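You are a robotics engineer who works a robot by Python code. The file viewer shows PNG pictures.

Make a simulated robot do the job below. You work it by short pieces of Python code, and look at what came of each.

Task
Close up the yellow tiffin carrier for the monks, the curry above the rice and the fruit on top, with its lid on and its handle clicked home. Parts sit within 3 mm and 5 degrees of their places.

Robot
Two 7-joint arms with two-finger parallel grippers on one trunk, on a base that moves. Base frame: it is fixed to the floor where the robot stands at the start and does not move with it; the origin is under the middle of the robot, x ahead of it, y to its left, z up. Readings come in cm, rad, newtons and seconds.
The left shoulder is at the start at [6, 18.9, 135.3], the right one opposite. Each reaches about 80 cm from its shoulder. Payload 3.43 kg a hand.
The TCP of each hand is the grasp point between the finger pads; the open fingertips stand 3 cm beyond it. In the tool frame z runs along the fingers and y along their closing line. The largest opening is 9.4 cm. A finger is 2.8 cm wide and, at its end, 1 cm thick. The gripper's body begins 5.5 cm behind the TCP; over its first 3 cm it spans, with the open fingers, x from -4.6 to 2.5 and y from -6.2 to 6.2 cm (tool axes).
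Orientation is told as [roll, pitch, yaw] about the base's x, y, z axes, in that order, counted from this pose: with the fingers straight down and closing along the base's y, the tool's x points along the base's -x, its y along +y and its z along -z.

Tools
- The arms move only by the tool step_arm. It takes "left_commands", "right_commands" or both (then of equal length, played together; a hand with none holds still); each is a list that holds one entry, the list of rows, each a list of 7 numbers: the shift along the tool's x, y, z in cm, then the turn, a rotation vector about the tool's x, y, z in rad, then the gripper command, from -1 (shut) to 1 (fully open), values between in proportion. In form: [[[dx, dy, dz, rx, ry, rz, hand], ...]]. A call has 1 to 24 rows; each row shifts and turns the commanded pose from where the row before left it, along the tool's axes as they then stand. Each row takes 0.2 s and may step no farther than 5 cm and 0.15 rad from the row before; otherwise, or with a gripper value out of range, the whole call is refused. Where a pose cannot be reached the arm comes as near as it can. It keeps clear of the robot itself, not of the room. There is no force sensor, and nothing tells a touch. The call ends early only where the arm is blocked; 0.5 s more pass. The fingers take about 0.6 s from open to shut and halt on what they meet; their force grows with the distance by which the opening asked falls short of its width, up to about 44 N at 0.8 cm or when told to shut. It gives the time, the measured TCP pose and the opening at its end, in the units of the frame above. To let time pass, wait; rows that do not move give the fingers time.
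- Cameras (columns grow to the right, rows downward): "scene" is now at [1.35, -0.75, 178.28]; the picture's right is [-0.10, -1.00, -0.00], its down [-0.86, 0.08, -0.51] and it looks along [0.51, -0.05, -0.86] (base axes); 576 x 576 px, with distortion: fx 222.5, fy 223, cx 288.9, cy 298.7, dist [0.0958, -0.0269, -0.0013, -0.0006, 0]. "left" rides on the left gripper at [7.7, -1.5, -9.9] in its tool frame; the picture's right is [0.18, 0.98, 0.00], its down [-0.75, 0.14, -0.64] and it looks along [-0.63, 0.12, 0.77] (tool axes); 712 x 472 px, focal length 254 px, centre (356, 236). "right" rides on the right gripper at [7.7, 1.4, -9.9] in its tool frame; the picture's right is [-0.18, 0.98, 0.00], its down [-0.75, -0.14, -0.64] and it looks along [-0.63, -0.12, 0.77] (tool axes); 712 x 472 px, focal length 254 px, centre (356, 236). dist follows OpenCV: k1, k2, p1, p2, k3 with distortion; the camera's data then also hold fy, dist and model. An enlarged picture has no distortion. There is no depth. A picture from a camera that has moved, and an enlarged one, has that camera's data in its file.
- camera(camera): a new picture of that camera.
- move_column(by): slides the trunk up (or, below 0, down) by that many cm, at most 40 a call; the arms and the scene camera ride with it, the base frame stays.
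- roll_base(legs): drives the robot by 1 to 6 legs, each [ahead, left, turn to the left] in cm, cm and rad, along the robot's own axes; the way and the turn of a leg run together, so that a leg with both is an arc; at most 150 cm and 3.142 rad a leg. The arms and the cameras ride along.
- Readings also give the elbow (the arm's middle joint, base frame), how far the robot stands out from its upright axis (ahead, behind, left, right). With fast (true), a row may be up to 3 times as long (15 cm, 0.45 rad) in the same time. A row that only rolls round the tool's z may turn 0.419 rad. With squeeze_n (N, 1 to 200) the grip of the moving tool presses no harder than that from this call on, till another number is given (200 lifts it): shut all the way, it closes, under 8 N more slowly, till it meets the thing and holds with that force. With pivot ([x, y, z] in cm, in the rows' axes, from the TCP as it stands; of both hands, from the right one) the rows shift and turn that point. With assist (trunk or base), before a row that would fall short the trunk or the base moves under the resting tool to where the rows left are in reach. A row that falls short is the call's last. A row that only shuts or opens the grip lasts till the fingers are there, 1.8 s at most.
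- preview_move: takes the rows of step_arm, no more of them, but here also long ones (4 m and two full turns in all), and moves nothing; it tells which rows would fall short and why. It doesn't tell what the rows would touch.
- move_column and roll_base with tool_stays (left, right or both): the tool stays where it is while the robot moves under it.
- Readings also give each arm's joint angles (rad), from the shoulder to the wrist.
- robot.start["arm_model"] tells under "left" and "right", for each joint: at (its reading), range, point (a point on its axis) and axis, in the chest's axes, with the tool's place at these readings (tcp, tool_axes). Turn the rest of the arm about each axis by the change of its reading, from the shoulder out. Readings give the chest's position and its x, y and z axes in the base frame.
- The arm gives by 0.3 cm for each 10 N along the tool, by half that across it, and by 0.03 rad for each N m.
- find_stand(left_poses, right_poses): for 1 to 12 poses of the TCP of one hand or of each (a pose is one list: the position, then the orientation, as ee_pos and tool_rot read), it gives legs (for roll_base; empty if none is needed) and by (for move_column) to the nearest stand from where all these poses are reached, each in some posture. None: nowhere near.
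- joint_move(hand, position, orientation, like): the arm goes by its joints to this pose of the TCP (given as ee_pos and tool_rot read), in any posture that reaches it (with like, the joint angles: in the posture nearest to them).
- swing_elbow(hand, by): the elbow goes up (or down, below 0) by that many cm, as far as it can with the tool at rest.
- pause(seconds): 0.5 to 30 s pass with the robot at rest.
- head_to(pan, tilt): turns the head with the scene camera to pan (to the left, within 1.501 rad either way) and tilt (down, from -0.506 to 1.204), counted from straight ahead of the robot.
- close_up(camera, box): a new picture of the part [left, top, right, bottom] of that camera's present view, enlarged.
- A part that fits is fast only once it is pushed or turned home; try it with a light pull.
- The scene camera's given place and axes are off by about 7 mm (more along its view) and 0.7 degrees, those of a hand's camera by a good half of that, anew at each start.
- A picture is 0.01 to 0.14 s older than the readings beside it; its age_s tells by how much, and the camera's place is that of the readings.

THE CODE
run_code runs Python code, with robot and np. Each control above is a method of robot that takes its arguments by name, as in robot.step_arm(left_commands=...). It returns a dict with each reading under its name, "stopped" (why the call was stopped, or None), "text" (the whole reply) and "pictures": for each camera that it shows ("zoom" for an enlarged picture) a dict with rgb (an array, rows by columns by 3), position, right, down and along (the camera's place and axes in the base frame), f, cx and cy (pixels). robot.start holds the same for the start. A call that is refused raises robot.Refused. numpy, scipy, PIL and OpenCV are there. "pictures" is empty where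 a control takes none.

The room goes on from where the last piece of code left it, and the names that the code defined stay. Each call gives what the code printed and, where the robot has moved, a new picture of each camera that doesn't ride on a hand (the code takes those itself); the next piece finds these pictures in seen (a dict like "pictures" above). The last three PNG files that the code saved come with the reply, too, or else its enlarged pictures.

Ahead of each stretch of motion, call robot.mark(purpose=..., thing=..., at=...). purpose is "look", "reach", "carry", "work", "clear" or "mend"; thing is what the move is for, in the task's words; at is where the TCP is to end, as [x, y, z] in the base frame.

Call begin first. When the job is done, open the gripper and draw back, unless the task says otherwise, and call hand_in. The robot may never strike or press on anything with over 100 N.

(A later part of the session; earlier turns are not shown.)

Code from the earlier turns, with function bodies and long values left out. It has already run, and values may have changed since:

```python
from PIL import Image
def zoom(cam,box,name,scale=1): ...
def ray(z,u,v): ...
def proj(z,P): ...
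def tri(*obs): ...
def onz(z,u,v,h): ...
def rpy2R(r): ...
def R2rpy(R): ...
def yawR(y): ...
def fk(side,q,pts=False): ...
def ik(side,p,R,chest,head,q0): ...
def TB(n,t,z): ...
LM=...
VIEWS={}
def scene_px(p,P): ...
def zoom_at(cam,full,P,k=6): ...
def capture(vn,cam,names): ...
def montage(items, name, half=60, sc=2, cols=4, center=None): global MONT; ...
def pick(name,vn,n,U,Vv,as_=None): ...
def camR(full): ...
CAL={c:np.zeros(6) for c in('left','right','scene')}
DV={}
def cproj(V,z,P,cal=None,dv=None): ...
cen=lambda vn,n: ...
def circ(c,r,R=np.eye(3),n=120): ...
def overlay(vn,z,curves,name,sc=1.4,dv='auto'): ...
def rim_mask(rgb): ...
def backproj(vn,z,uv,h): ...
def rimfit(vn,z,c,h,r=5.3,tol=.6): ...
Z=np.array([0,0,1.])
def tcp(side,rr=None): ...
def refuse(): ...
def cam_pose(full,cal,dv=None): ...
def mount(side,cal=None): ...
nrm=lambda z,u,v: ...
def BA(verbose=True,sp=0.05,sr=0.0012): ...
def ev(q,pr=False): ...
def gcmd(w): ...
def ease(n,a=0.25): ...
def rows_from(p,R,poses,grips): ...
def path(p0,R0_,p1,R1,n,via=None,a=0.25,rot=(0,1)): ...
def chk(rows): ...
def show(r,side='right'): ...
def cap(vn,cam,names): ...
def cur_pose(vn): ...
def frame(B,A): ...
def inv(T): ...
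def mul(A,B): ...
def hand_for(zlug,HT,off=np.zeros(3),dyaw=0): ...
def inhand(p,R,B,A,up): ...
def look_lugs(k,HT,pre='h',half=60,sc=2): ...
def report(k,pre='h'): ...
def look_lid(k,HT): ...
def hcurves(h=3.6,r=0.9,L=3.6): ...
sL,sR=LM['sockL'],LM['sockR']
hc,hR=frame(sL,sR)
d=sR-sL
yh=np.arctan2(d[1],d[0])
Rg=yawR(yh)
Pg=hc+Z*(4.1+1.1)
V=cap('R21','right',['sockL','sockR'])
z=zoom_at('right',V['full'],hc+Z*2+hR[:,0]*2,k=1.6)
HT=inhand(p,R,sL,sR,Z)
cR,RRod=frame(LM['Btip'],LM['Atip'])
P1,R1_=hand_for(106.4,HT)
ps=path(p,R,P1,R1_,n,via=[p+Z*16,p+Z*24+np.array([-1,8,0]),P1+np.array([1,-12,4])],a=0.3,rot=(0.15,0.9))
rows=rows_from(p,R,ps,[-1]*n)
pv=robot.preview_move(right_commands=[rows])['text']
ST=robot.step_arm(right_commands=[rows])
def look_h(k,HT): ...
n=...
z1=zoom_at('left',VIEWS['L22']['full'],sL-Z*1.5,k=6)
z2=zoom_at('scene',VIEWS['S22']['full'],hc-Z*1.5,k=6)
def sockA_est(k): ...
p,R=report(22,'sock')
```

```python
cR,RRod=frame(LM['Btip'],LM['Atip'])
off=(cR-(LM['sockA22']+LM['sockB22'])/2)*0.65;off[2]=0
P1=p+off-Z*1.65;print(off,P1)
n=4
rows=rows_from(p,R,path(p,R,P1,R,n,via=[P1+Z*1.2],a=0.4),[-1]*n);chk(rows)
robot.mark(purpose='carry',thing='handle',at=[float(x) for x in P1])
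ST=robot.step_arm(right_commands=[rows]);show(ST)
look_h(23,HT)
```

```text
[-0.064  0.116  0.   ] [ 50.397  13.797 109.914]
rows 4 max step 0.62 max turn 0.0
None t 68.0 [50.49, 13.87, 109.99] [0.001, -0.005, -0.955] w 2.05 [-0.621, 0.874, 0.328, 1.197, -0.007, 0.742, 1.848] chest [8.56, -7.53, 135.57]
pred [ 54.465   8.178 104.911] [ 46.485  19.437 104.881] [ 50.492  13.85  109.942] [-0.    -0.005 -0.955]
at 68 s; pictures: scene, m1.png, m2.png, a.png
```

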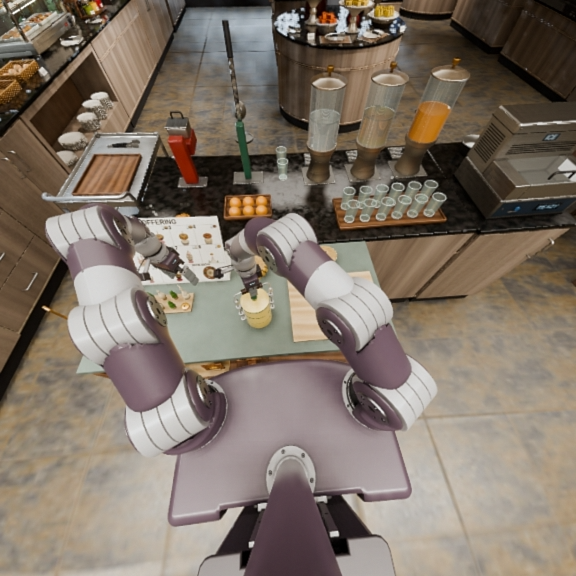

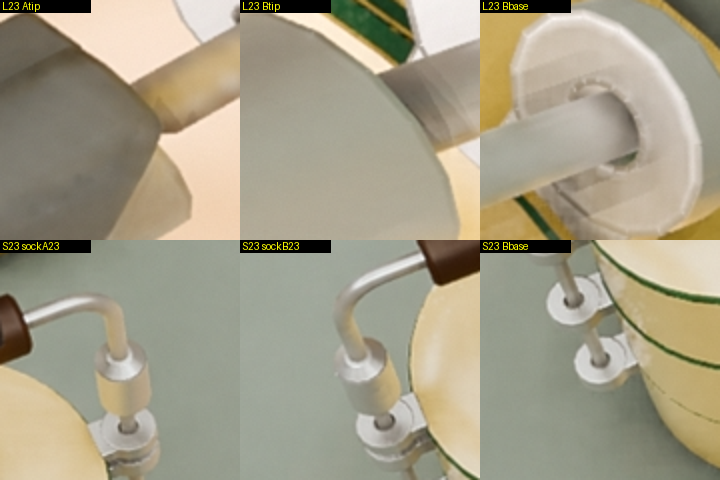

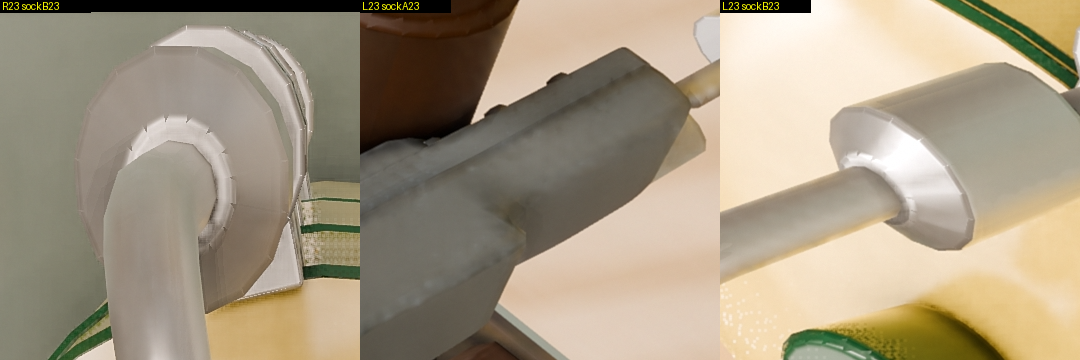

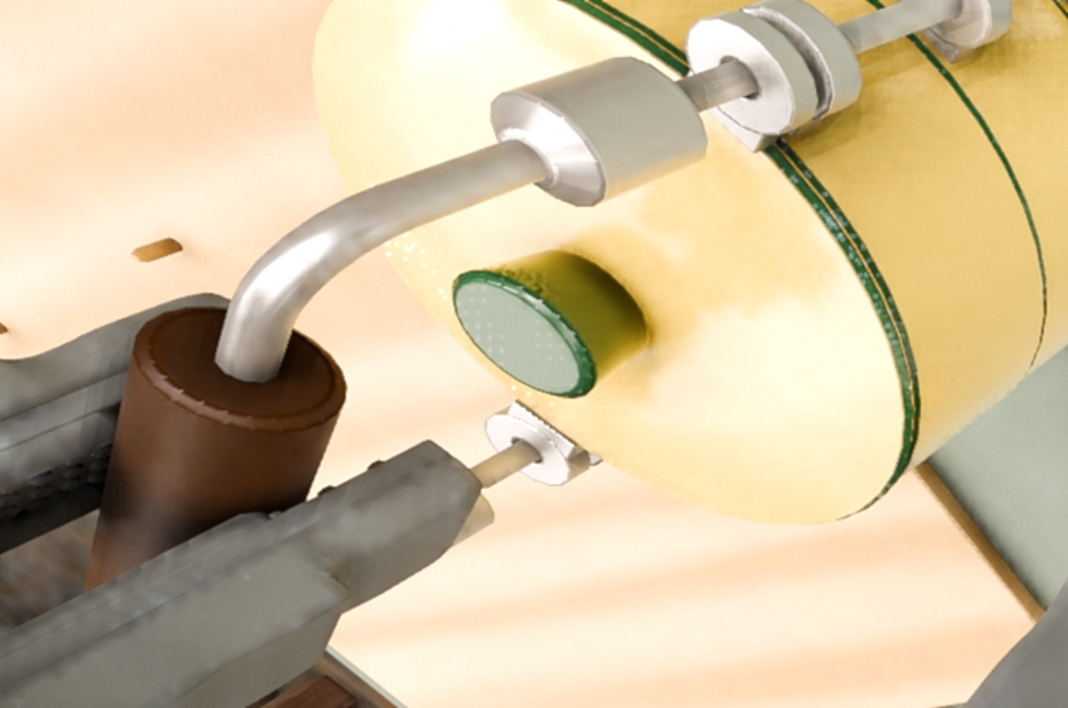

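```python
for v,n,U,V_ in [('L23','Bbase',606,123),('S23','sockA23',121,361),('S23','sockB23',361,360),('S23','Bbase',600,360)]: pick('m1',v,n,U,V_)
pick('m1','S23','sockA23',128,427,as_='hA18');pick('m1','S23','sockB23',383,422,as_='hB18')
pick('m2','R23','sockB23',185,182);pick('m2','L23','sockB23',902,178)
BA(False);sockA_est(23);p,R=report(23,'sock')
err=max(np.linalg.norm((LM['sockA23']-LM['Atip'])[:2]),np.linalg.norm((LM['sockB23']-LM['Btip'])[:2]));print(err)
assert err<0.13
cR,RRod=frame(LM['Btip'],LM['Atip'])
off=(cR-(LM['sockA23']+LM['sockB23'])/2)*0.8;off[2]=0
P1=p+off-Z*(LM['sockB23'][2]-102.85);print(off,P1)
n=6
rows=rows_from(p,R,path(p,R,P1,R,n,via=[P1+Z*1.8],a=0.3),[-1]*n);chk(rows)
robot.mark(purpose='carry',thing='handle',at=[float(x) for x in P1])
ST=robot.step_arm(right_commands=[rows]);show(ST)
look_h(24,HT)
```

```text
sockA23 [ 54.476   8.143 104.903] [ 0.084 -0.07   2.493] [-0.106 -0.028  2.493]
sockB23 [ 46.474  19.419 104.874] [ 0.061 -0.026  2.448] [-0.057 -0.034  2.448]
13.826140033818511
[ 50.459  13.836 109.944] [-0.    -0.005 -0.955]
in hand [-6.941 -0.004  5.077] [ 6.885 -0.029  5.034]
0.10942069211388578
[-0.058  0.038  0.   ] [ 50.401  13.874 107.92 ]
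rows 6 max step 0.48 max turn 0.0
None t 69.5 [50.38, 13.91, 108.21] [0.001, -0.005, -0.955] w 2.05 [-0.623, 0.918, 0.333, 1.169, -0.007, 0.719, 1.85] chest [8.49, -7.55, 135.59]
pred [ 54.403   8.255 103.143] [ 46.419  19.51  103.116] [ 50.42   13.918 108.175] [ 0.002 -0.005 -0.955]
at 70 s; pictures: scene, m1.png, m2.png, a.png
```

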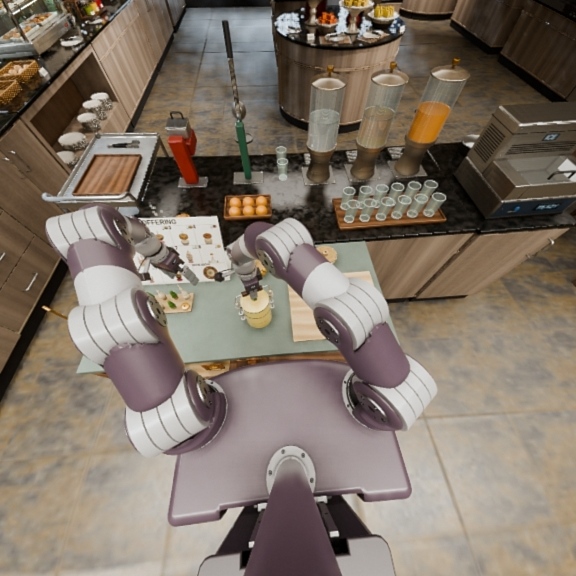

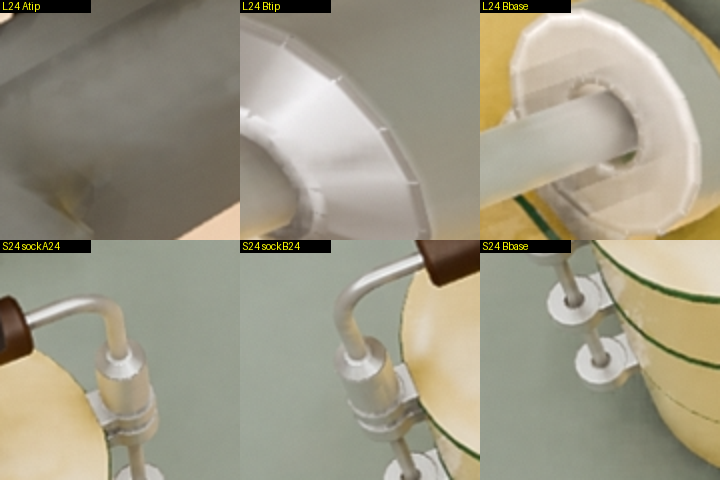

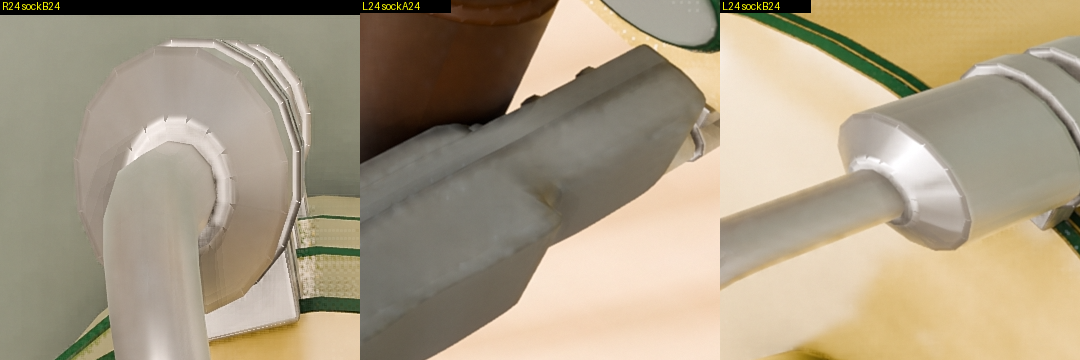

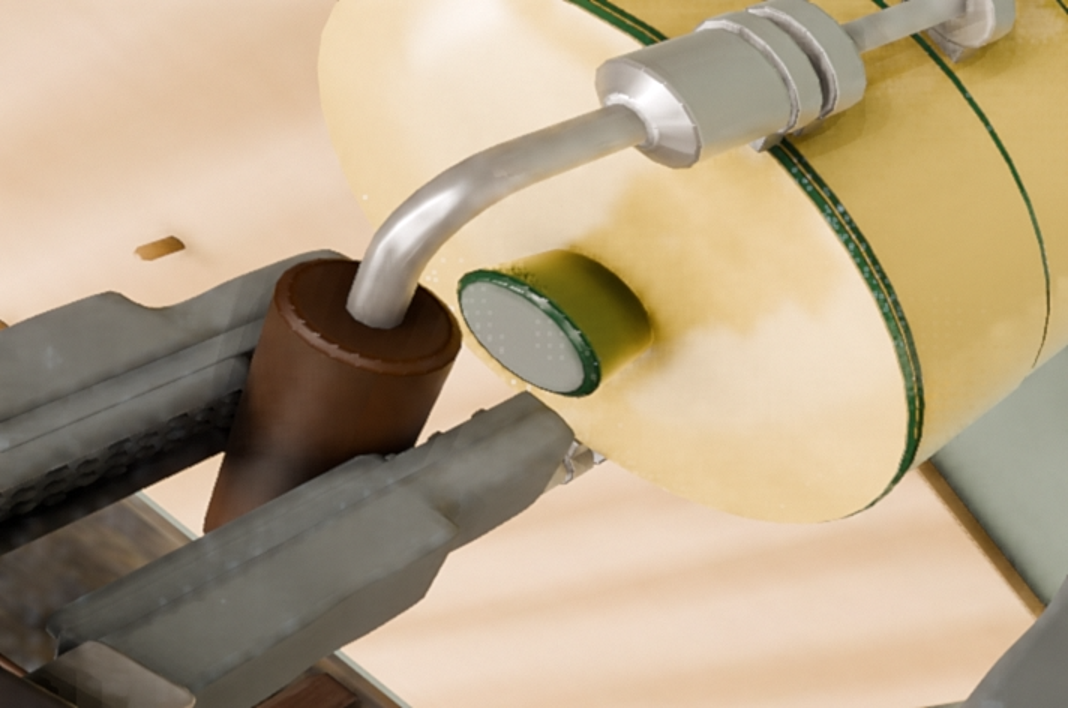

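```python
for v,n,U,V_ in [('L24','Bbase',605,123),('S24','sockA24',121,360),('S24','sockB24',361,360),('S24','Bbase',601,360)]: pick('m1',v,n,U,V_)
pick('m2','R24','sockB24',184,181);pick('m2','L24','sockB24',905,181)
BA(False);sockA_est(24);p,R=report(24,'sock')
rows=rows_from(p,R,[(p-Z*h,R) for h in(0.15,0.35,0.55,0.72,0.8,0.8)],[-1]*6)
robot.mark(purpose='work',thing='handle',at=[float(x) for x in p-Z*.25])
ST=robot.step_arm(right_commands=[rows]);show(ST)
look_h(25,HT)
```

```text
sockA24 [ 54.386   8.248 103.111] [-0.008  0.035  0.703] [ 0.033 -0.014  0.703]
sockB24 [ 46.421  19.509 103.086] [0.005 0.063 0.662] [ 0.049 -0.041  0.662]
13.79301964782568
[ 50.401  13.913 108.176] [ 0.002 -0.005 -0.955]
in hand [-6.901 -0.029  5.099] [ 6.892 -0.027  5.056]
None t 70.8 [50.29, 13.96, 108.21] [0.003, -0.003, -0.955] w 2.05 [-0.62, 0.93, 0.33, 1.159, -0.003, 0.723, 1.847] chest [8.34, -7.66, 135.53]
pred [ 54.365   8.293 103.1  ] [ 46.388  19.554 103.092] [ 50.385  13.95  108.142] [ 0.003 -0.004 -0.956]
at 71 s; pictures: scene, m1.png, m2.png, a.png
```

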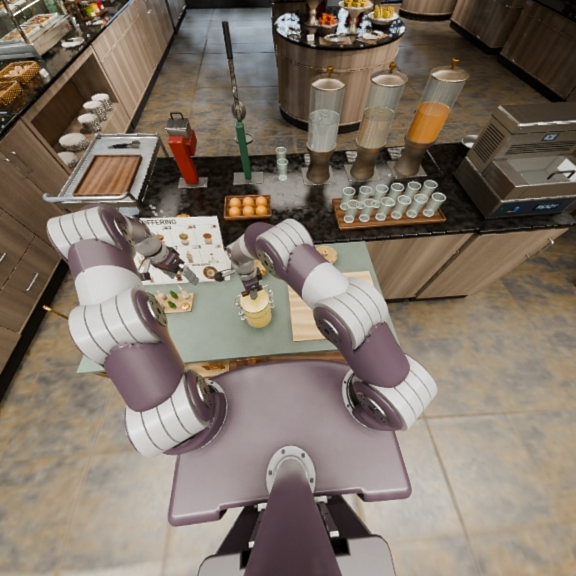

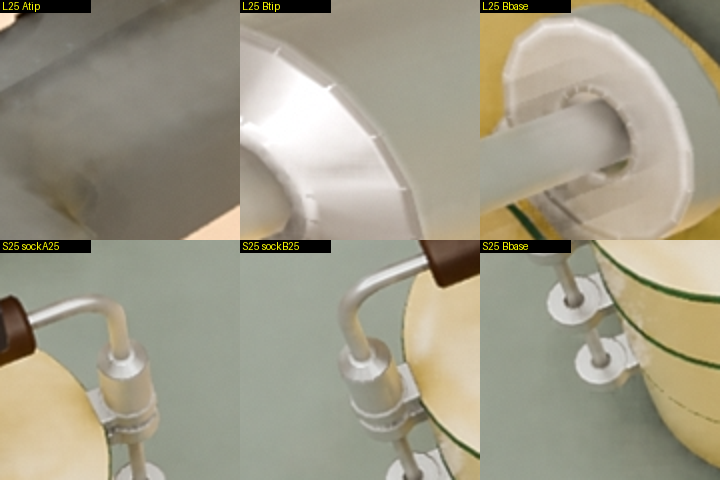

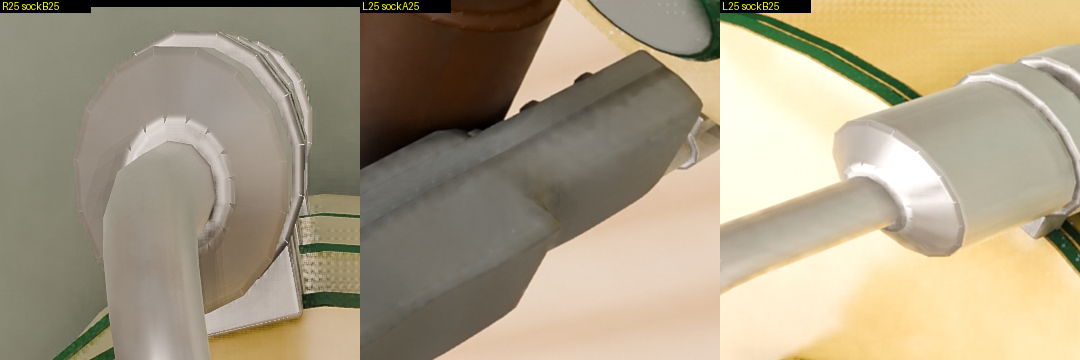

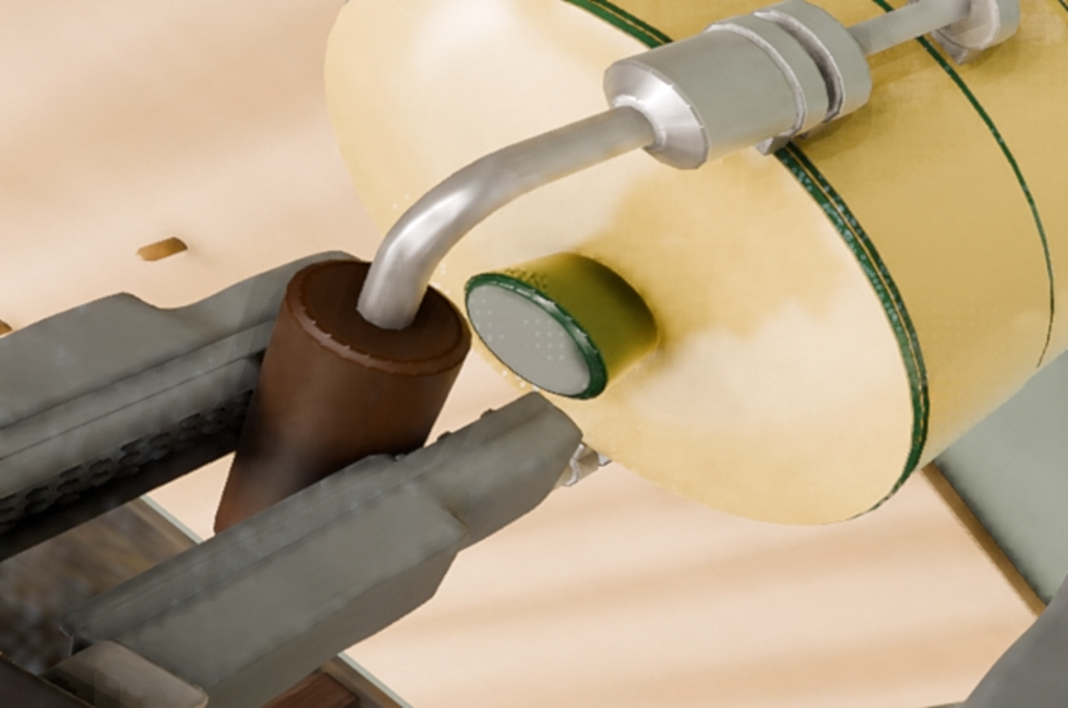

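```python
for v,n,U,V_ in [('L25','Bbase',598,133),('S25','sockA25',123,360),('S25','sockB25',364,360),('S25','Bbase',600,360)]: pick('m1',v,n,U,V_)
pick('m2','R25','sockB25',184,181);pick('m2','L25','sockB25',899,186)
BA(False);sockA_est(25);p,R=report(25,'sock')
for vn in('R22','R23','R24','R25'):
    T,_=fk('right',np.array(VIEWS[vn]['q']));print(vn,T,cur_pose(vn)[0][2]-T[2])
B=LM['sockB25'];print(LM['hB18'],LM['hA18'])
z=zoom_at('left',VIEWS['L25']['full'],B-Z*1.5,k=6)
overlay('L25',z,[(circ(B,.82,n=40),'red'),(circ(B-Z*2.03,.82,n=40),'blue'),(circ(LM['hB18'],.97,n=40),'lime')],'a',sc=1.8)
z=VIEWS['R15']['z']['sockL']
overlay('R15',z,[(circ(LM['sockL'],.82,n=40),'red'),(circ(LM['sockL']-Z*2.03,.82,n=40),'blue')],'b',sc=1.5)
```

```text
sockA25 [ 54.345   8.167 103.075] [-0.051 -0.046  0.669] [-0.008  0.068  0.669]
sockB25 [ 46.391  19.525 103.065] [-0.028  0.077  0.645] [ 0.079 -0.022  0.645]
13.865496598425445
[ 50.367  13.927 108.145] [ 0.003 -0.004 -0.956]
in hand [-6.98  -0.09   5.097] [ 6.885 -0.032  5.054]
R22 [ 45.877   9.471 -23.787] 135.35599363528212
R23 [ 45.847   9.631 -25.314] 135.26160943370903
R24 [ 45.958   9.833 -27.083] 135.2615772572171
R25 [ 46.083   9.806 -27.36 ] 135.5055553781702
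[ 46.461  19.456 100.906] [ 54.459   8.207 100.855]
at 71 s; pictures: a.png, b.png
```

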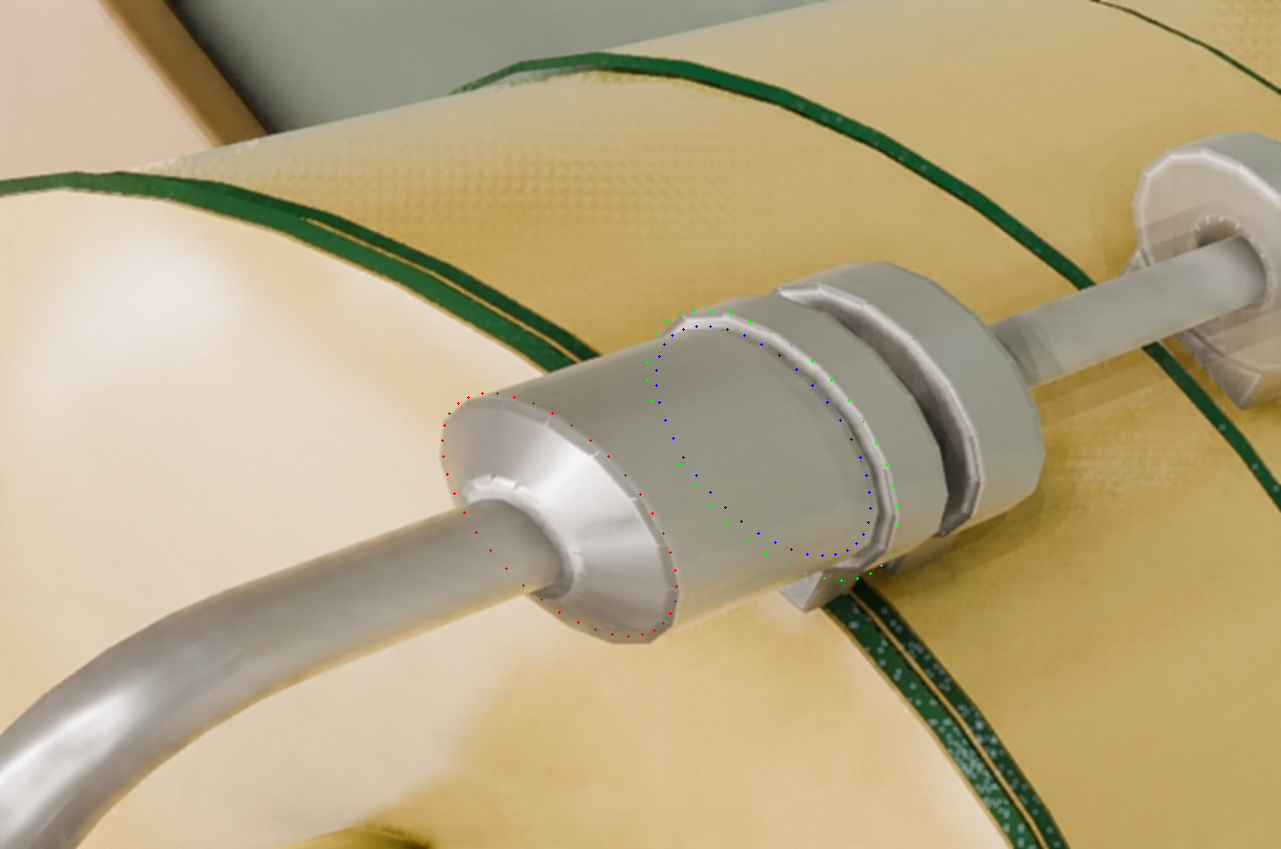

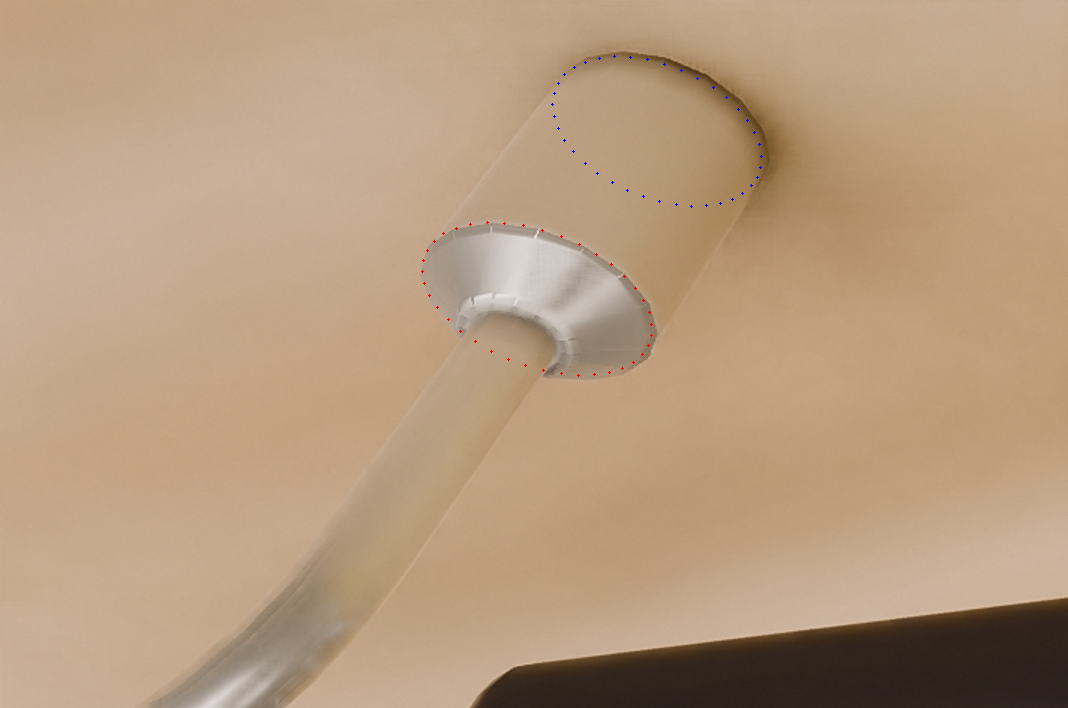

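```python
rows=rows_from(p,R,[(p+Z*h,R) for h in(0.3,0.7,1.05,1.3,1.5,1.65)],[-1]*6)
robot.mark(purpose='work',thing='handle',at=[float(x) for x in p+Z*.5])
ST=robot.step_arm(right_commands=[rows]);show(ST)
look_h(26,HT)
z=zoom_at('left',VIEWS['L26']['full'],np.r_[cR[:2],96]+np.array([-1,4,0]),k=3.0)
overlay('L26',z,[(circ(LM['Bbase'],.97,n=40),'red'),(circ(LM['hB18'],.97,n=40),'lime')],'a',sc=1.6)
```

```text
None t 72.6 [50.41, 13.97, 108.34] [-0.005, -0.002, -0.954] w 1.86 [-0.621, 0.908, 0.337, 1.18, -0.002, 0.719, 1.843] chest [8.74, -7.45, 135.5]
pred [ 54.357   8.27  103.261] [ 46.364  19.519 103.28 ] [ 50.41   13.938 108.316] [-0.005 -0.002 -0.954]
at 73 s; pictures: scene, m1.png, m2.png, a.png
```

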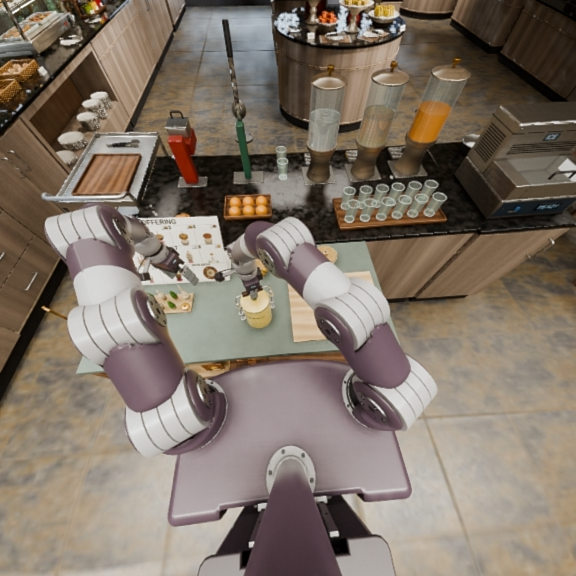

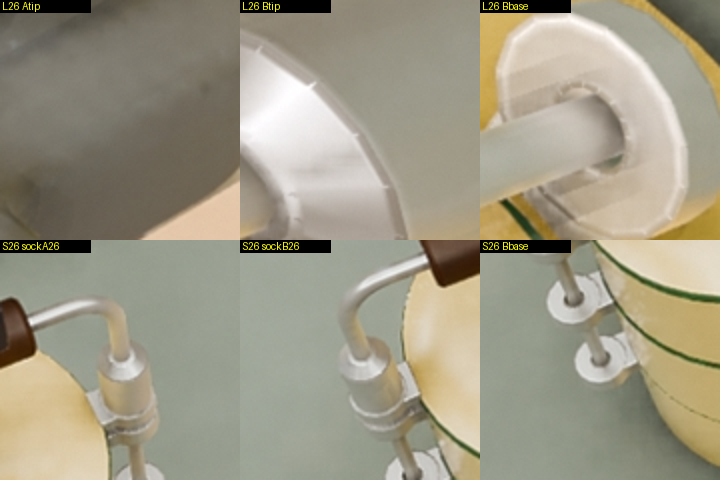

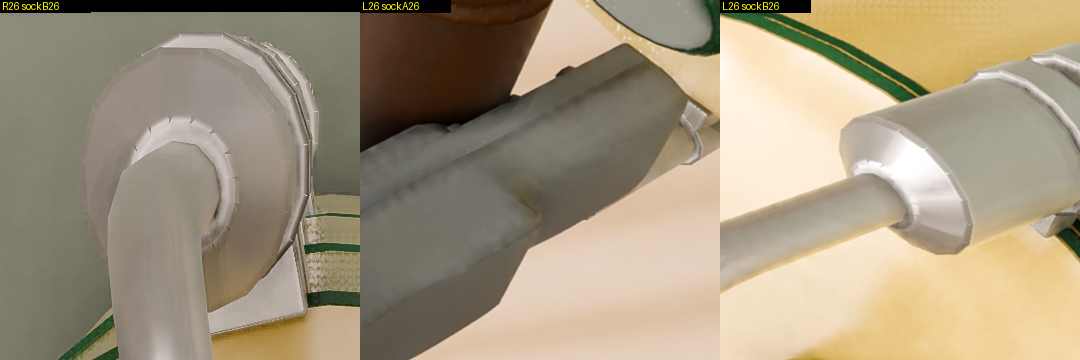

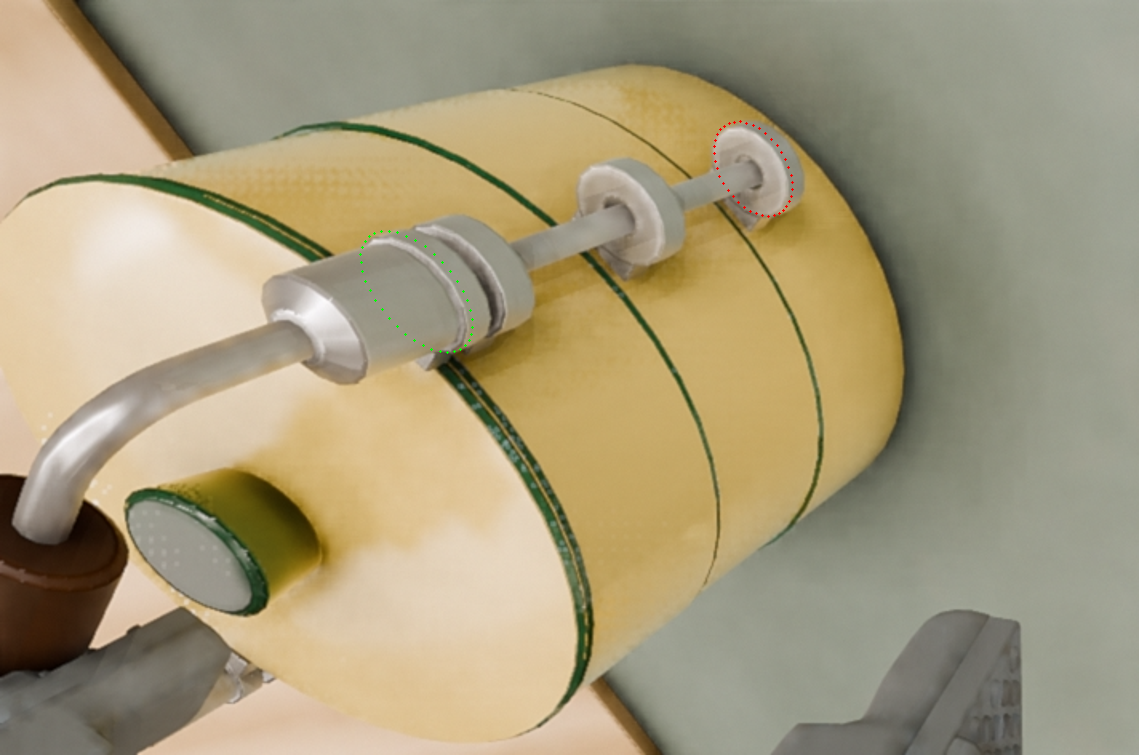

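```python
for v,n,U,V_ in [('L26','Bbase',592,128),('S26','Bbase',600,360)]: pick('m1',v,n,U,V_)
p,R=VIEWS['R26']['fused']
g=gcmd(5.0)
robot.mark(purpose='clear',thing='handle',at=[float(x) for x in p-Z*.2])
rows=rows_from(p,R,[(p-Z*h,R) for h in(0.25,0.5,0.6,0.6,0.6)],[-1,-1,-1,gcmd(3.2),g])
p0=p-Z*0.6
Pend=np.array([42.0,2.0,119.0]);Rend=yawR(-0.6)
n=13
ps=path(p0,R,Pend,Rend,n,via=[p0+Z*8,p0+Z*11+np.array([-1,-1,0])],a=0.3,rot=(0.35,1))
for P,_ in ps: print(P)
rows+=rows_from(p0,R,ps,np.interp(np.arange(n),[3,10],[g,1]));chk(rows)
pv=robot.preview_move(right_commands=[rows])['text'];print(pv);assert 'every row is in reach' in pv
robot.mark(purpose='clear',thing='handle',at=[float(x) for x in Pend])
ST=robot.step_arm(right_commands=[rows]);show(ST)
LM['sockA27']=LM['sockA25'].copy();LM['sockB27']=LM['sockB25'].copy()
cap('L27','left',['sockA27','sockB27','Bbase','hB18']);cap('S27','scene',['sockA27','sockB27','Bbase']);cap('R27','right',['sockA27','sockB27'])
z=zoom_at('left',VIEWS['L27']['full'],np.r_[cR[:2],100.5],k=2.2);Image.fromarray(z['rgb']).resize((1068,708),Image.BICUBIC).save('a.png')
Image.fromarray(VIEWS['R27']['full']['rgb']).save('b.png')
montage([(v,n) for v in('L27','S27','R27') for n in VIEWS[v]['z']],'m2',center=cen,half=170,sc=1,cols=3)
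```

```text
[ 50.409  13.937 108.025]
[ 50.4    13.928 108.951]
[ 50.352  13.873 110.492]
[ 50.164  13.644 112.631]
[ 49.652  12.977 114.876]
[ 48.699  11.678 116.642]
[ 47.46    9.937 117.735]
[ 46.129   8.032 118.356]
[ 44.777   6.073 118.71 ]
[ 43.56    4.296 118.889]
[ 42.693   3.022 118.964]
[ 42.173   2.256 118.993]
[ 42.   2. 119.]
rows 18 max step 2.41 max turn 0.06
every row is in reach
None t 77.3 [41.83, 2.07, 119.37] [0.004, -0.004, -0.597] w 9.36 [-0.595, 0.225, 0.496, 1.834, -0.007, 0.579, 1.468] chest [8.56, -7.52, 135.56]
at 77 s; pictures: scene, a.png, b.png, m2.png
```

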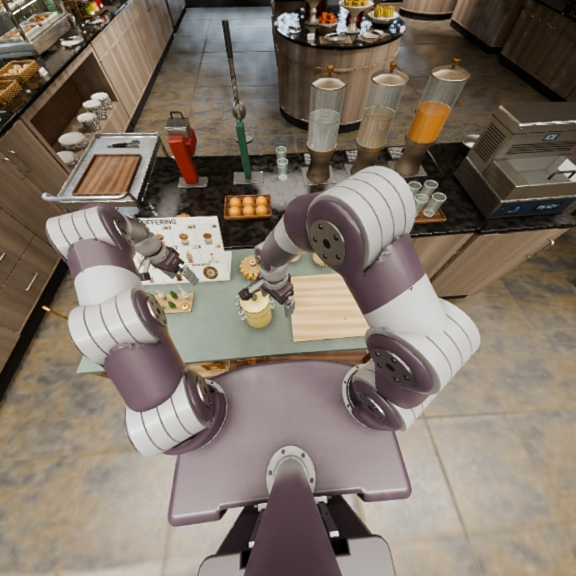

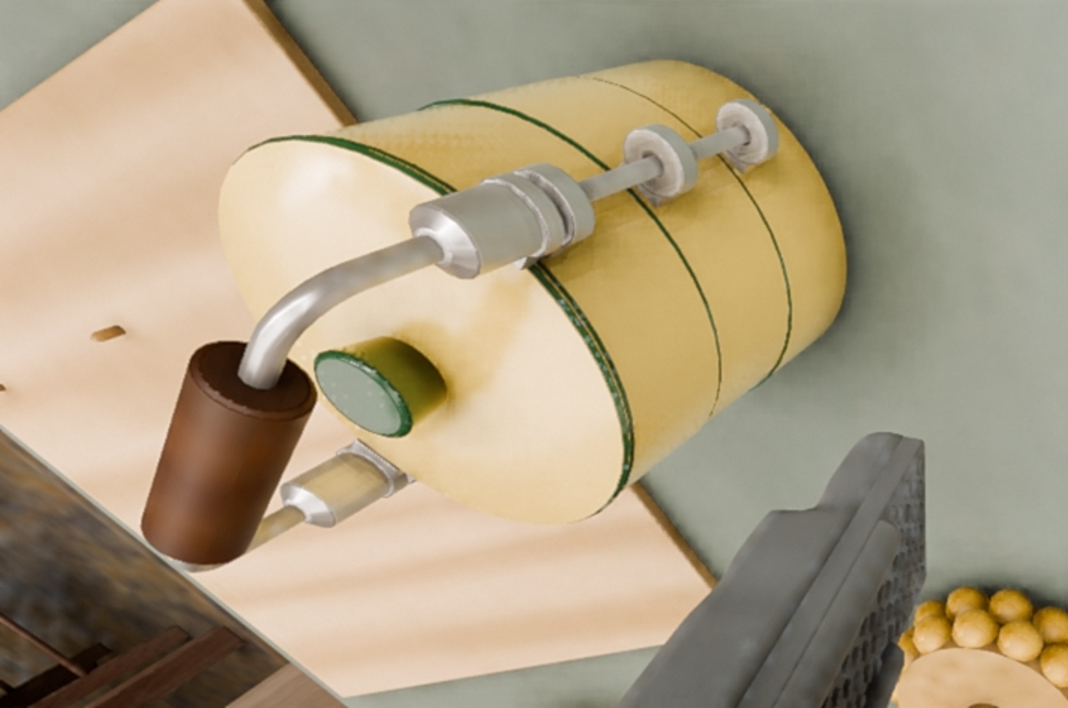

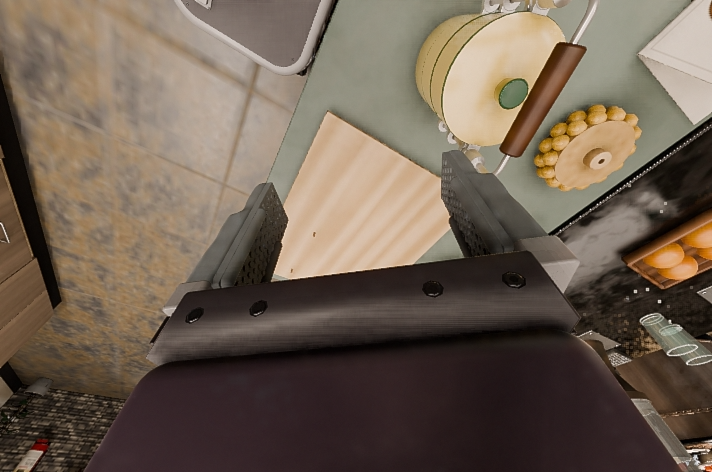

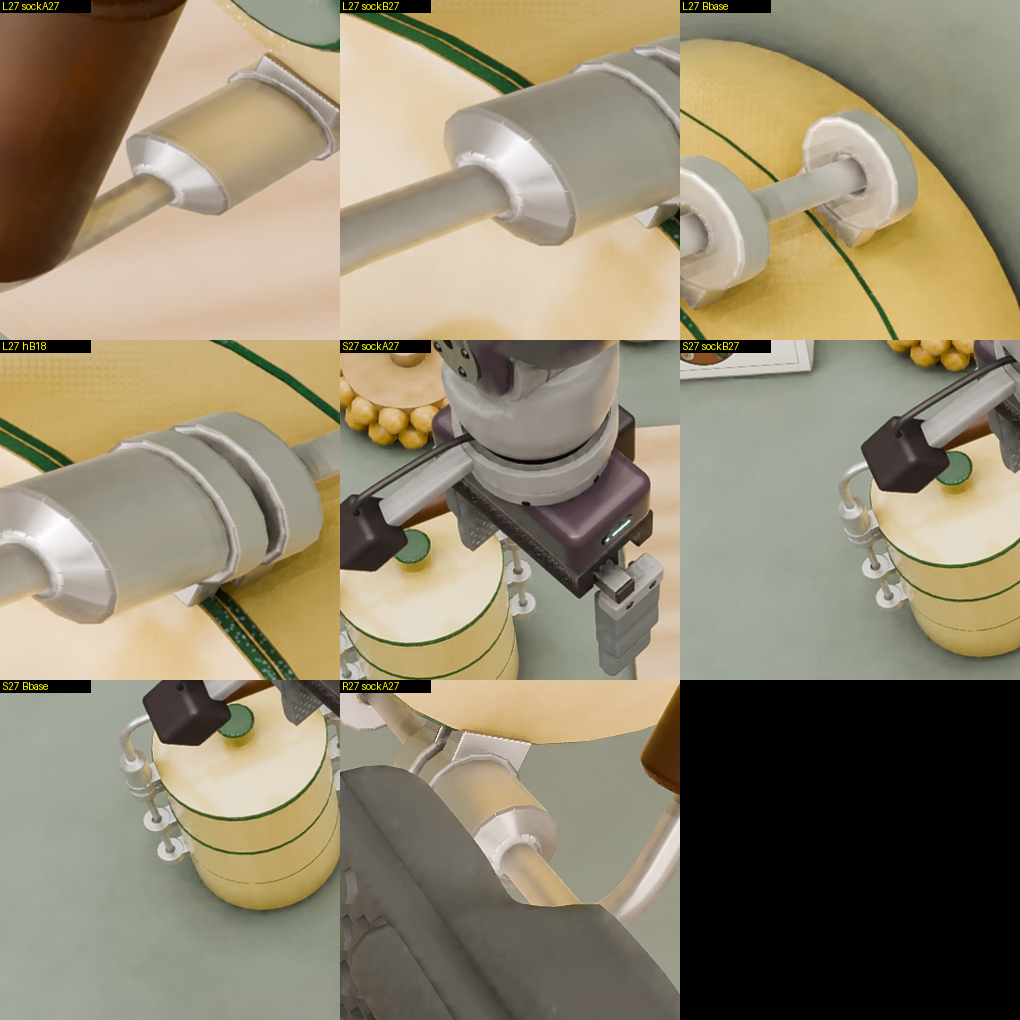

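```python
for v,n,U,V_ in [('L27','sockA27',178,174),('L27','sockB27',510,177),('L27','Bbase',845,176),('S27','sockB27',852,512),('S27','Bbase',170,849),('R27','sockA27',514,847)]: pick('m2',v,n,U,V_)
BA(False)
for n,ref in[('cB','Bbase'),('hA8','Abase'),('hB13','Bbase'),('hA13','Abase'),('hB18','Bbase'),('hA18','Abase'),('sockB27','Bbase'),('sockA27','Abase')]: print(n,(LM[n]-LM[ref]).round(2))
z=zoom_at('left',VIEWS['L27']['full'],np.r_[cR[:2],100.5],k=2.2)
c=(LM['Abase']+LM['Bbase'])/2;hc,hR=frame(LM['Btip'],LM['Atip']);hc=np.r_[hc[:2],103.03];sL=hc+hR[:,0]*6.9;sR=hc-hR[:,0]*6.9
overlay('L27',z,[(circ(c+Z*h,5.7,n=60),'red') for h in(0.27,5.27,10.27)]+hcurves(4.1,1.0,3.8)[:2]+[(circ(s,.82,n=24),'blue') for s in(sL,sR)],'a',sc=1.6)
```

```text
cB [-0.07 -0.03  5.04]
hA8 [-0.09 -0.03  4.99]
hB13 [ 0.01 -0.03  9.99]
hA13 [-0.02 -0.07 10.01]
hB18 [ 0.06 -0.   11.02]
hA18 [ 0.06 -0.01 10.97]
sockB27 [ 0.03 -0.07 12.97]
sockA27 [-0.02  0.04 13.07]
at 77 s; pictures: a.png
```

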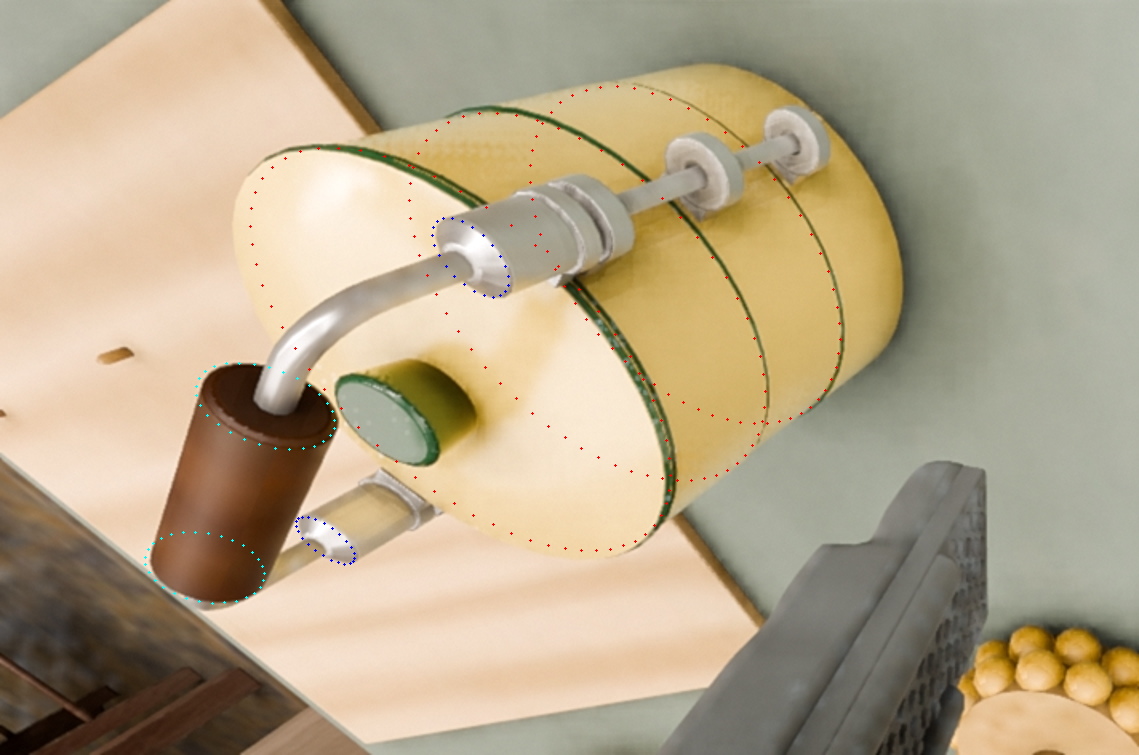

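Request:
hand_in()

```text
Handed in.
```

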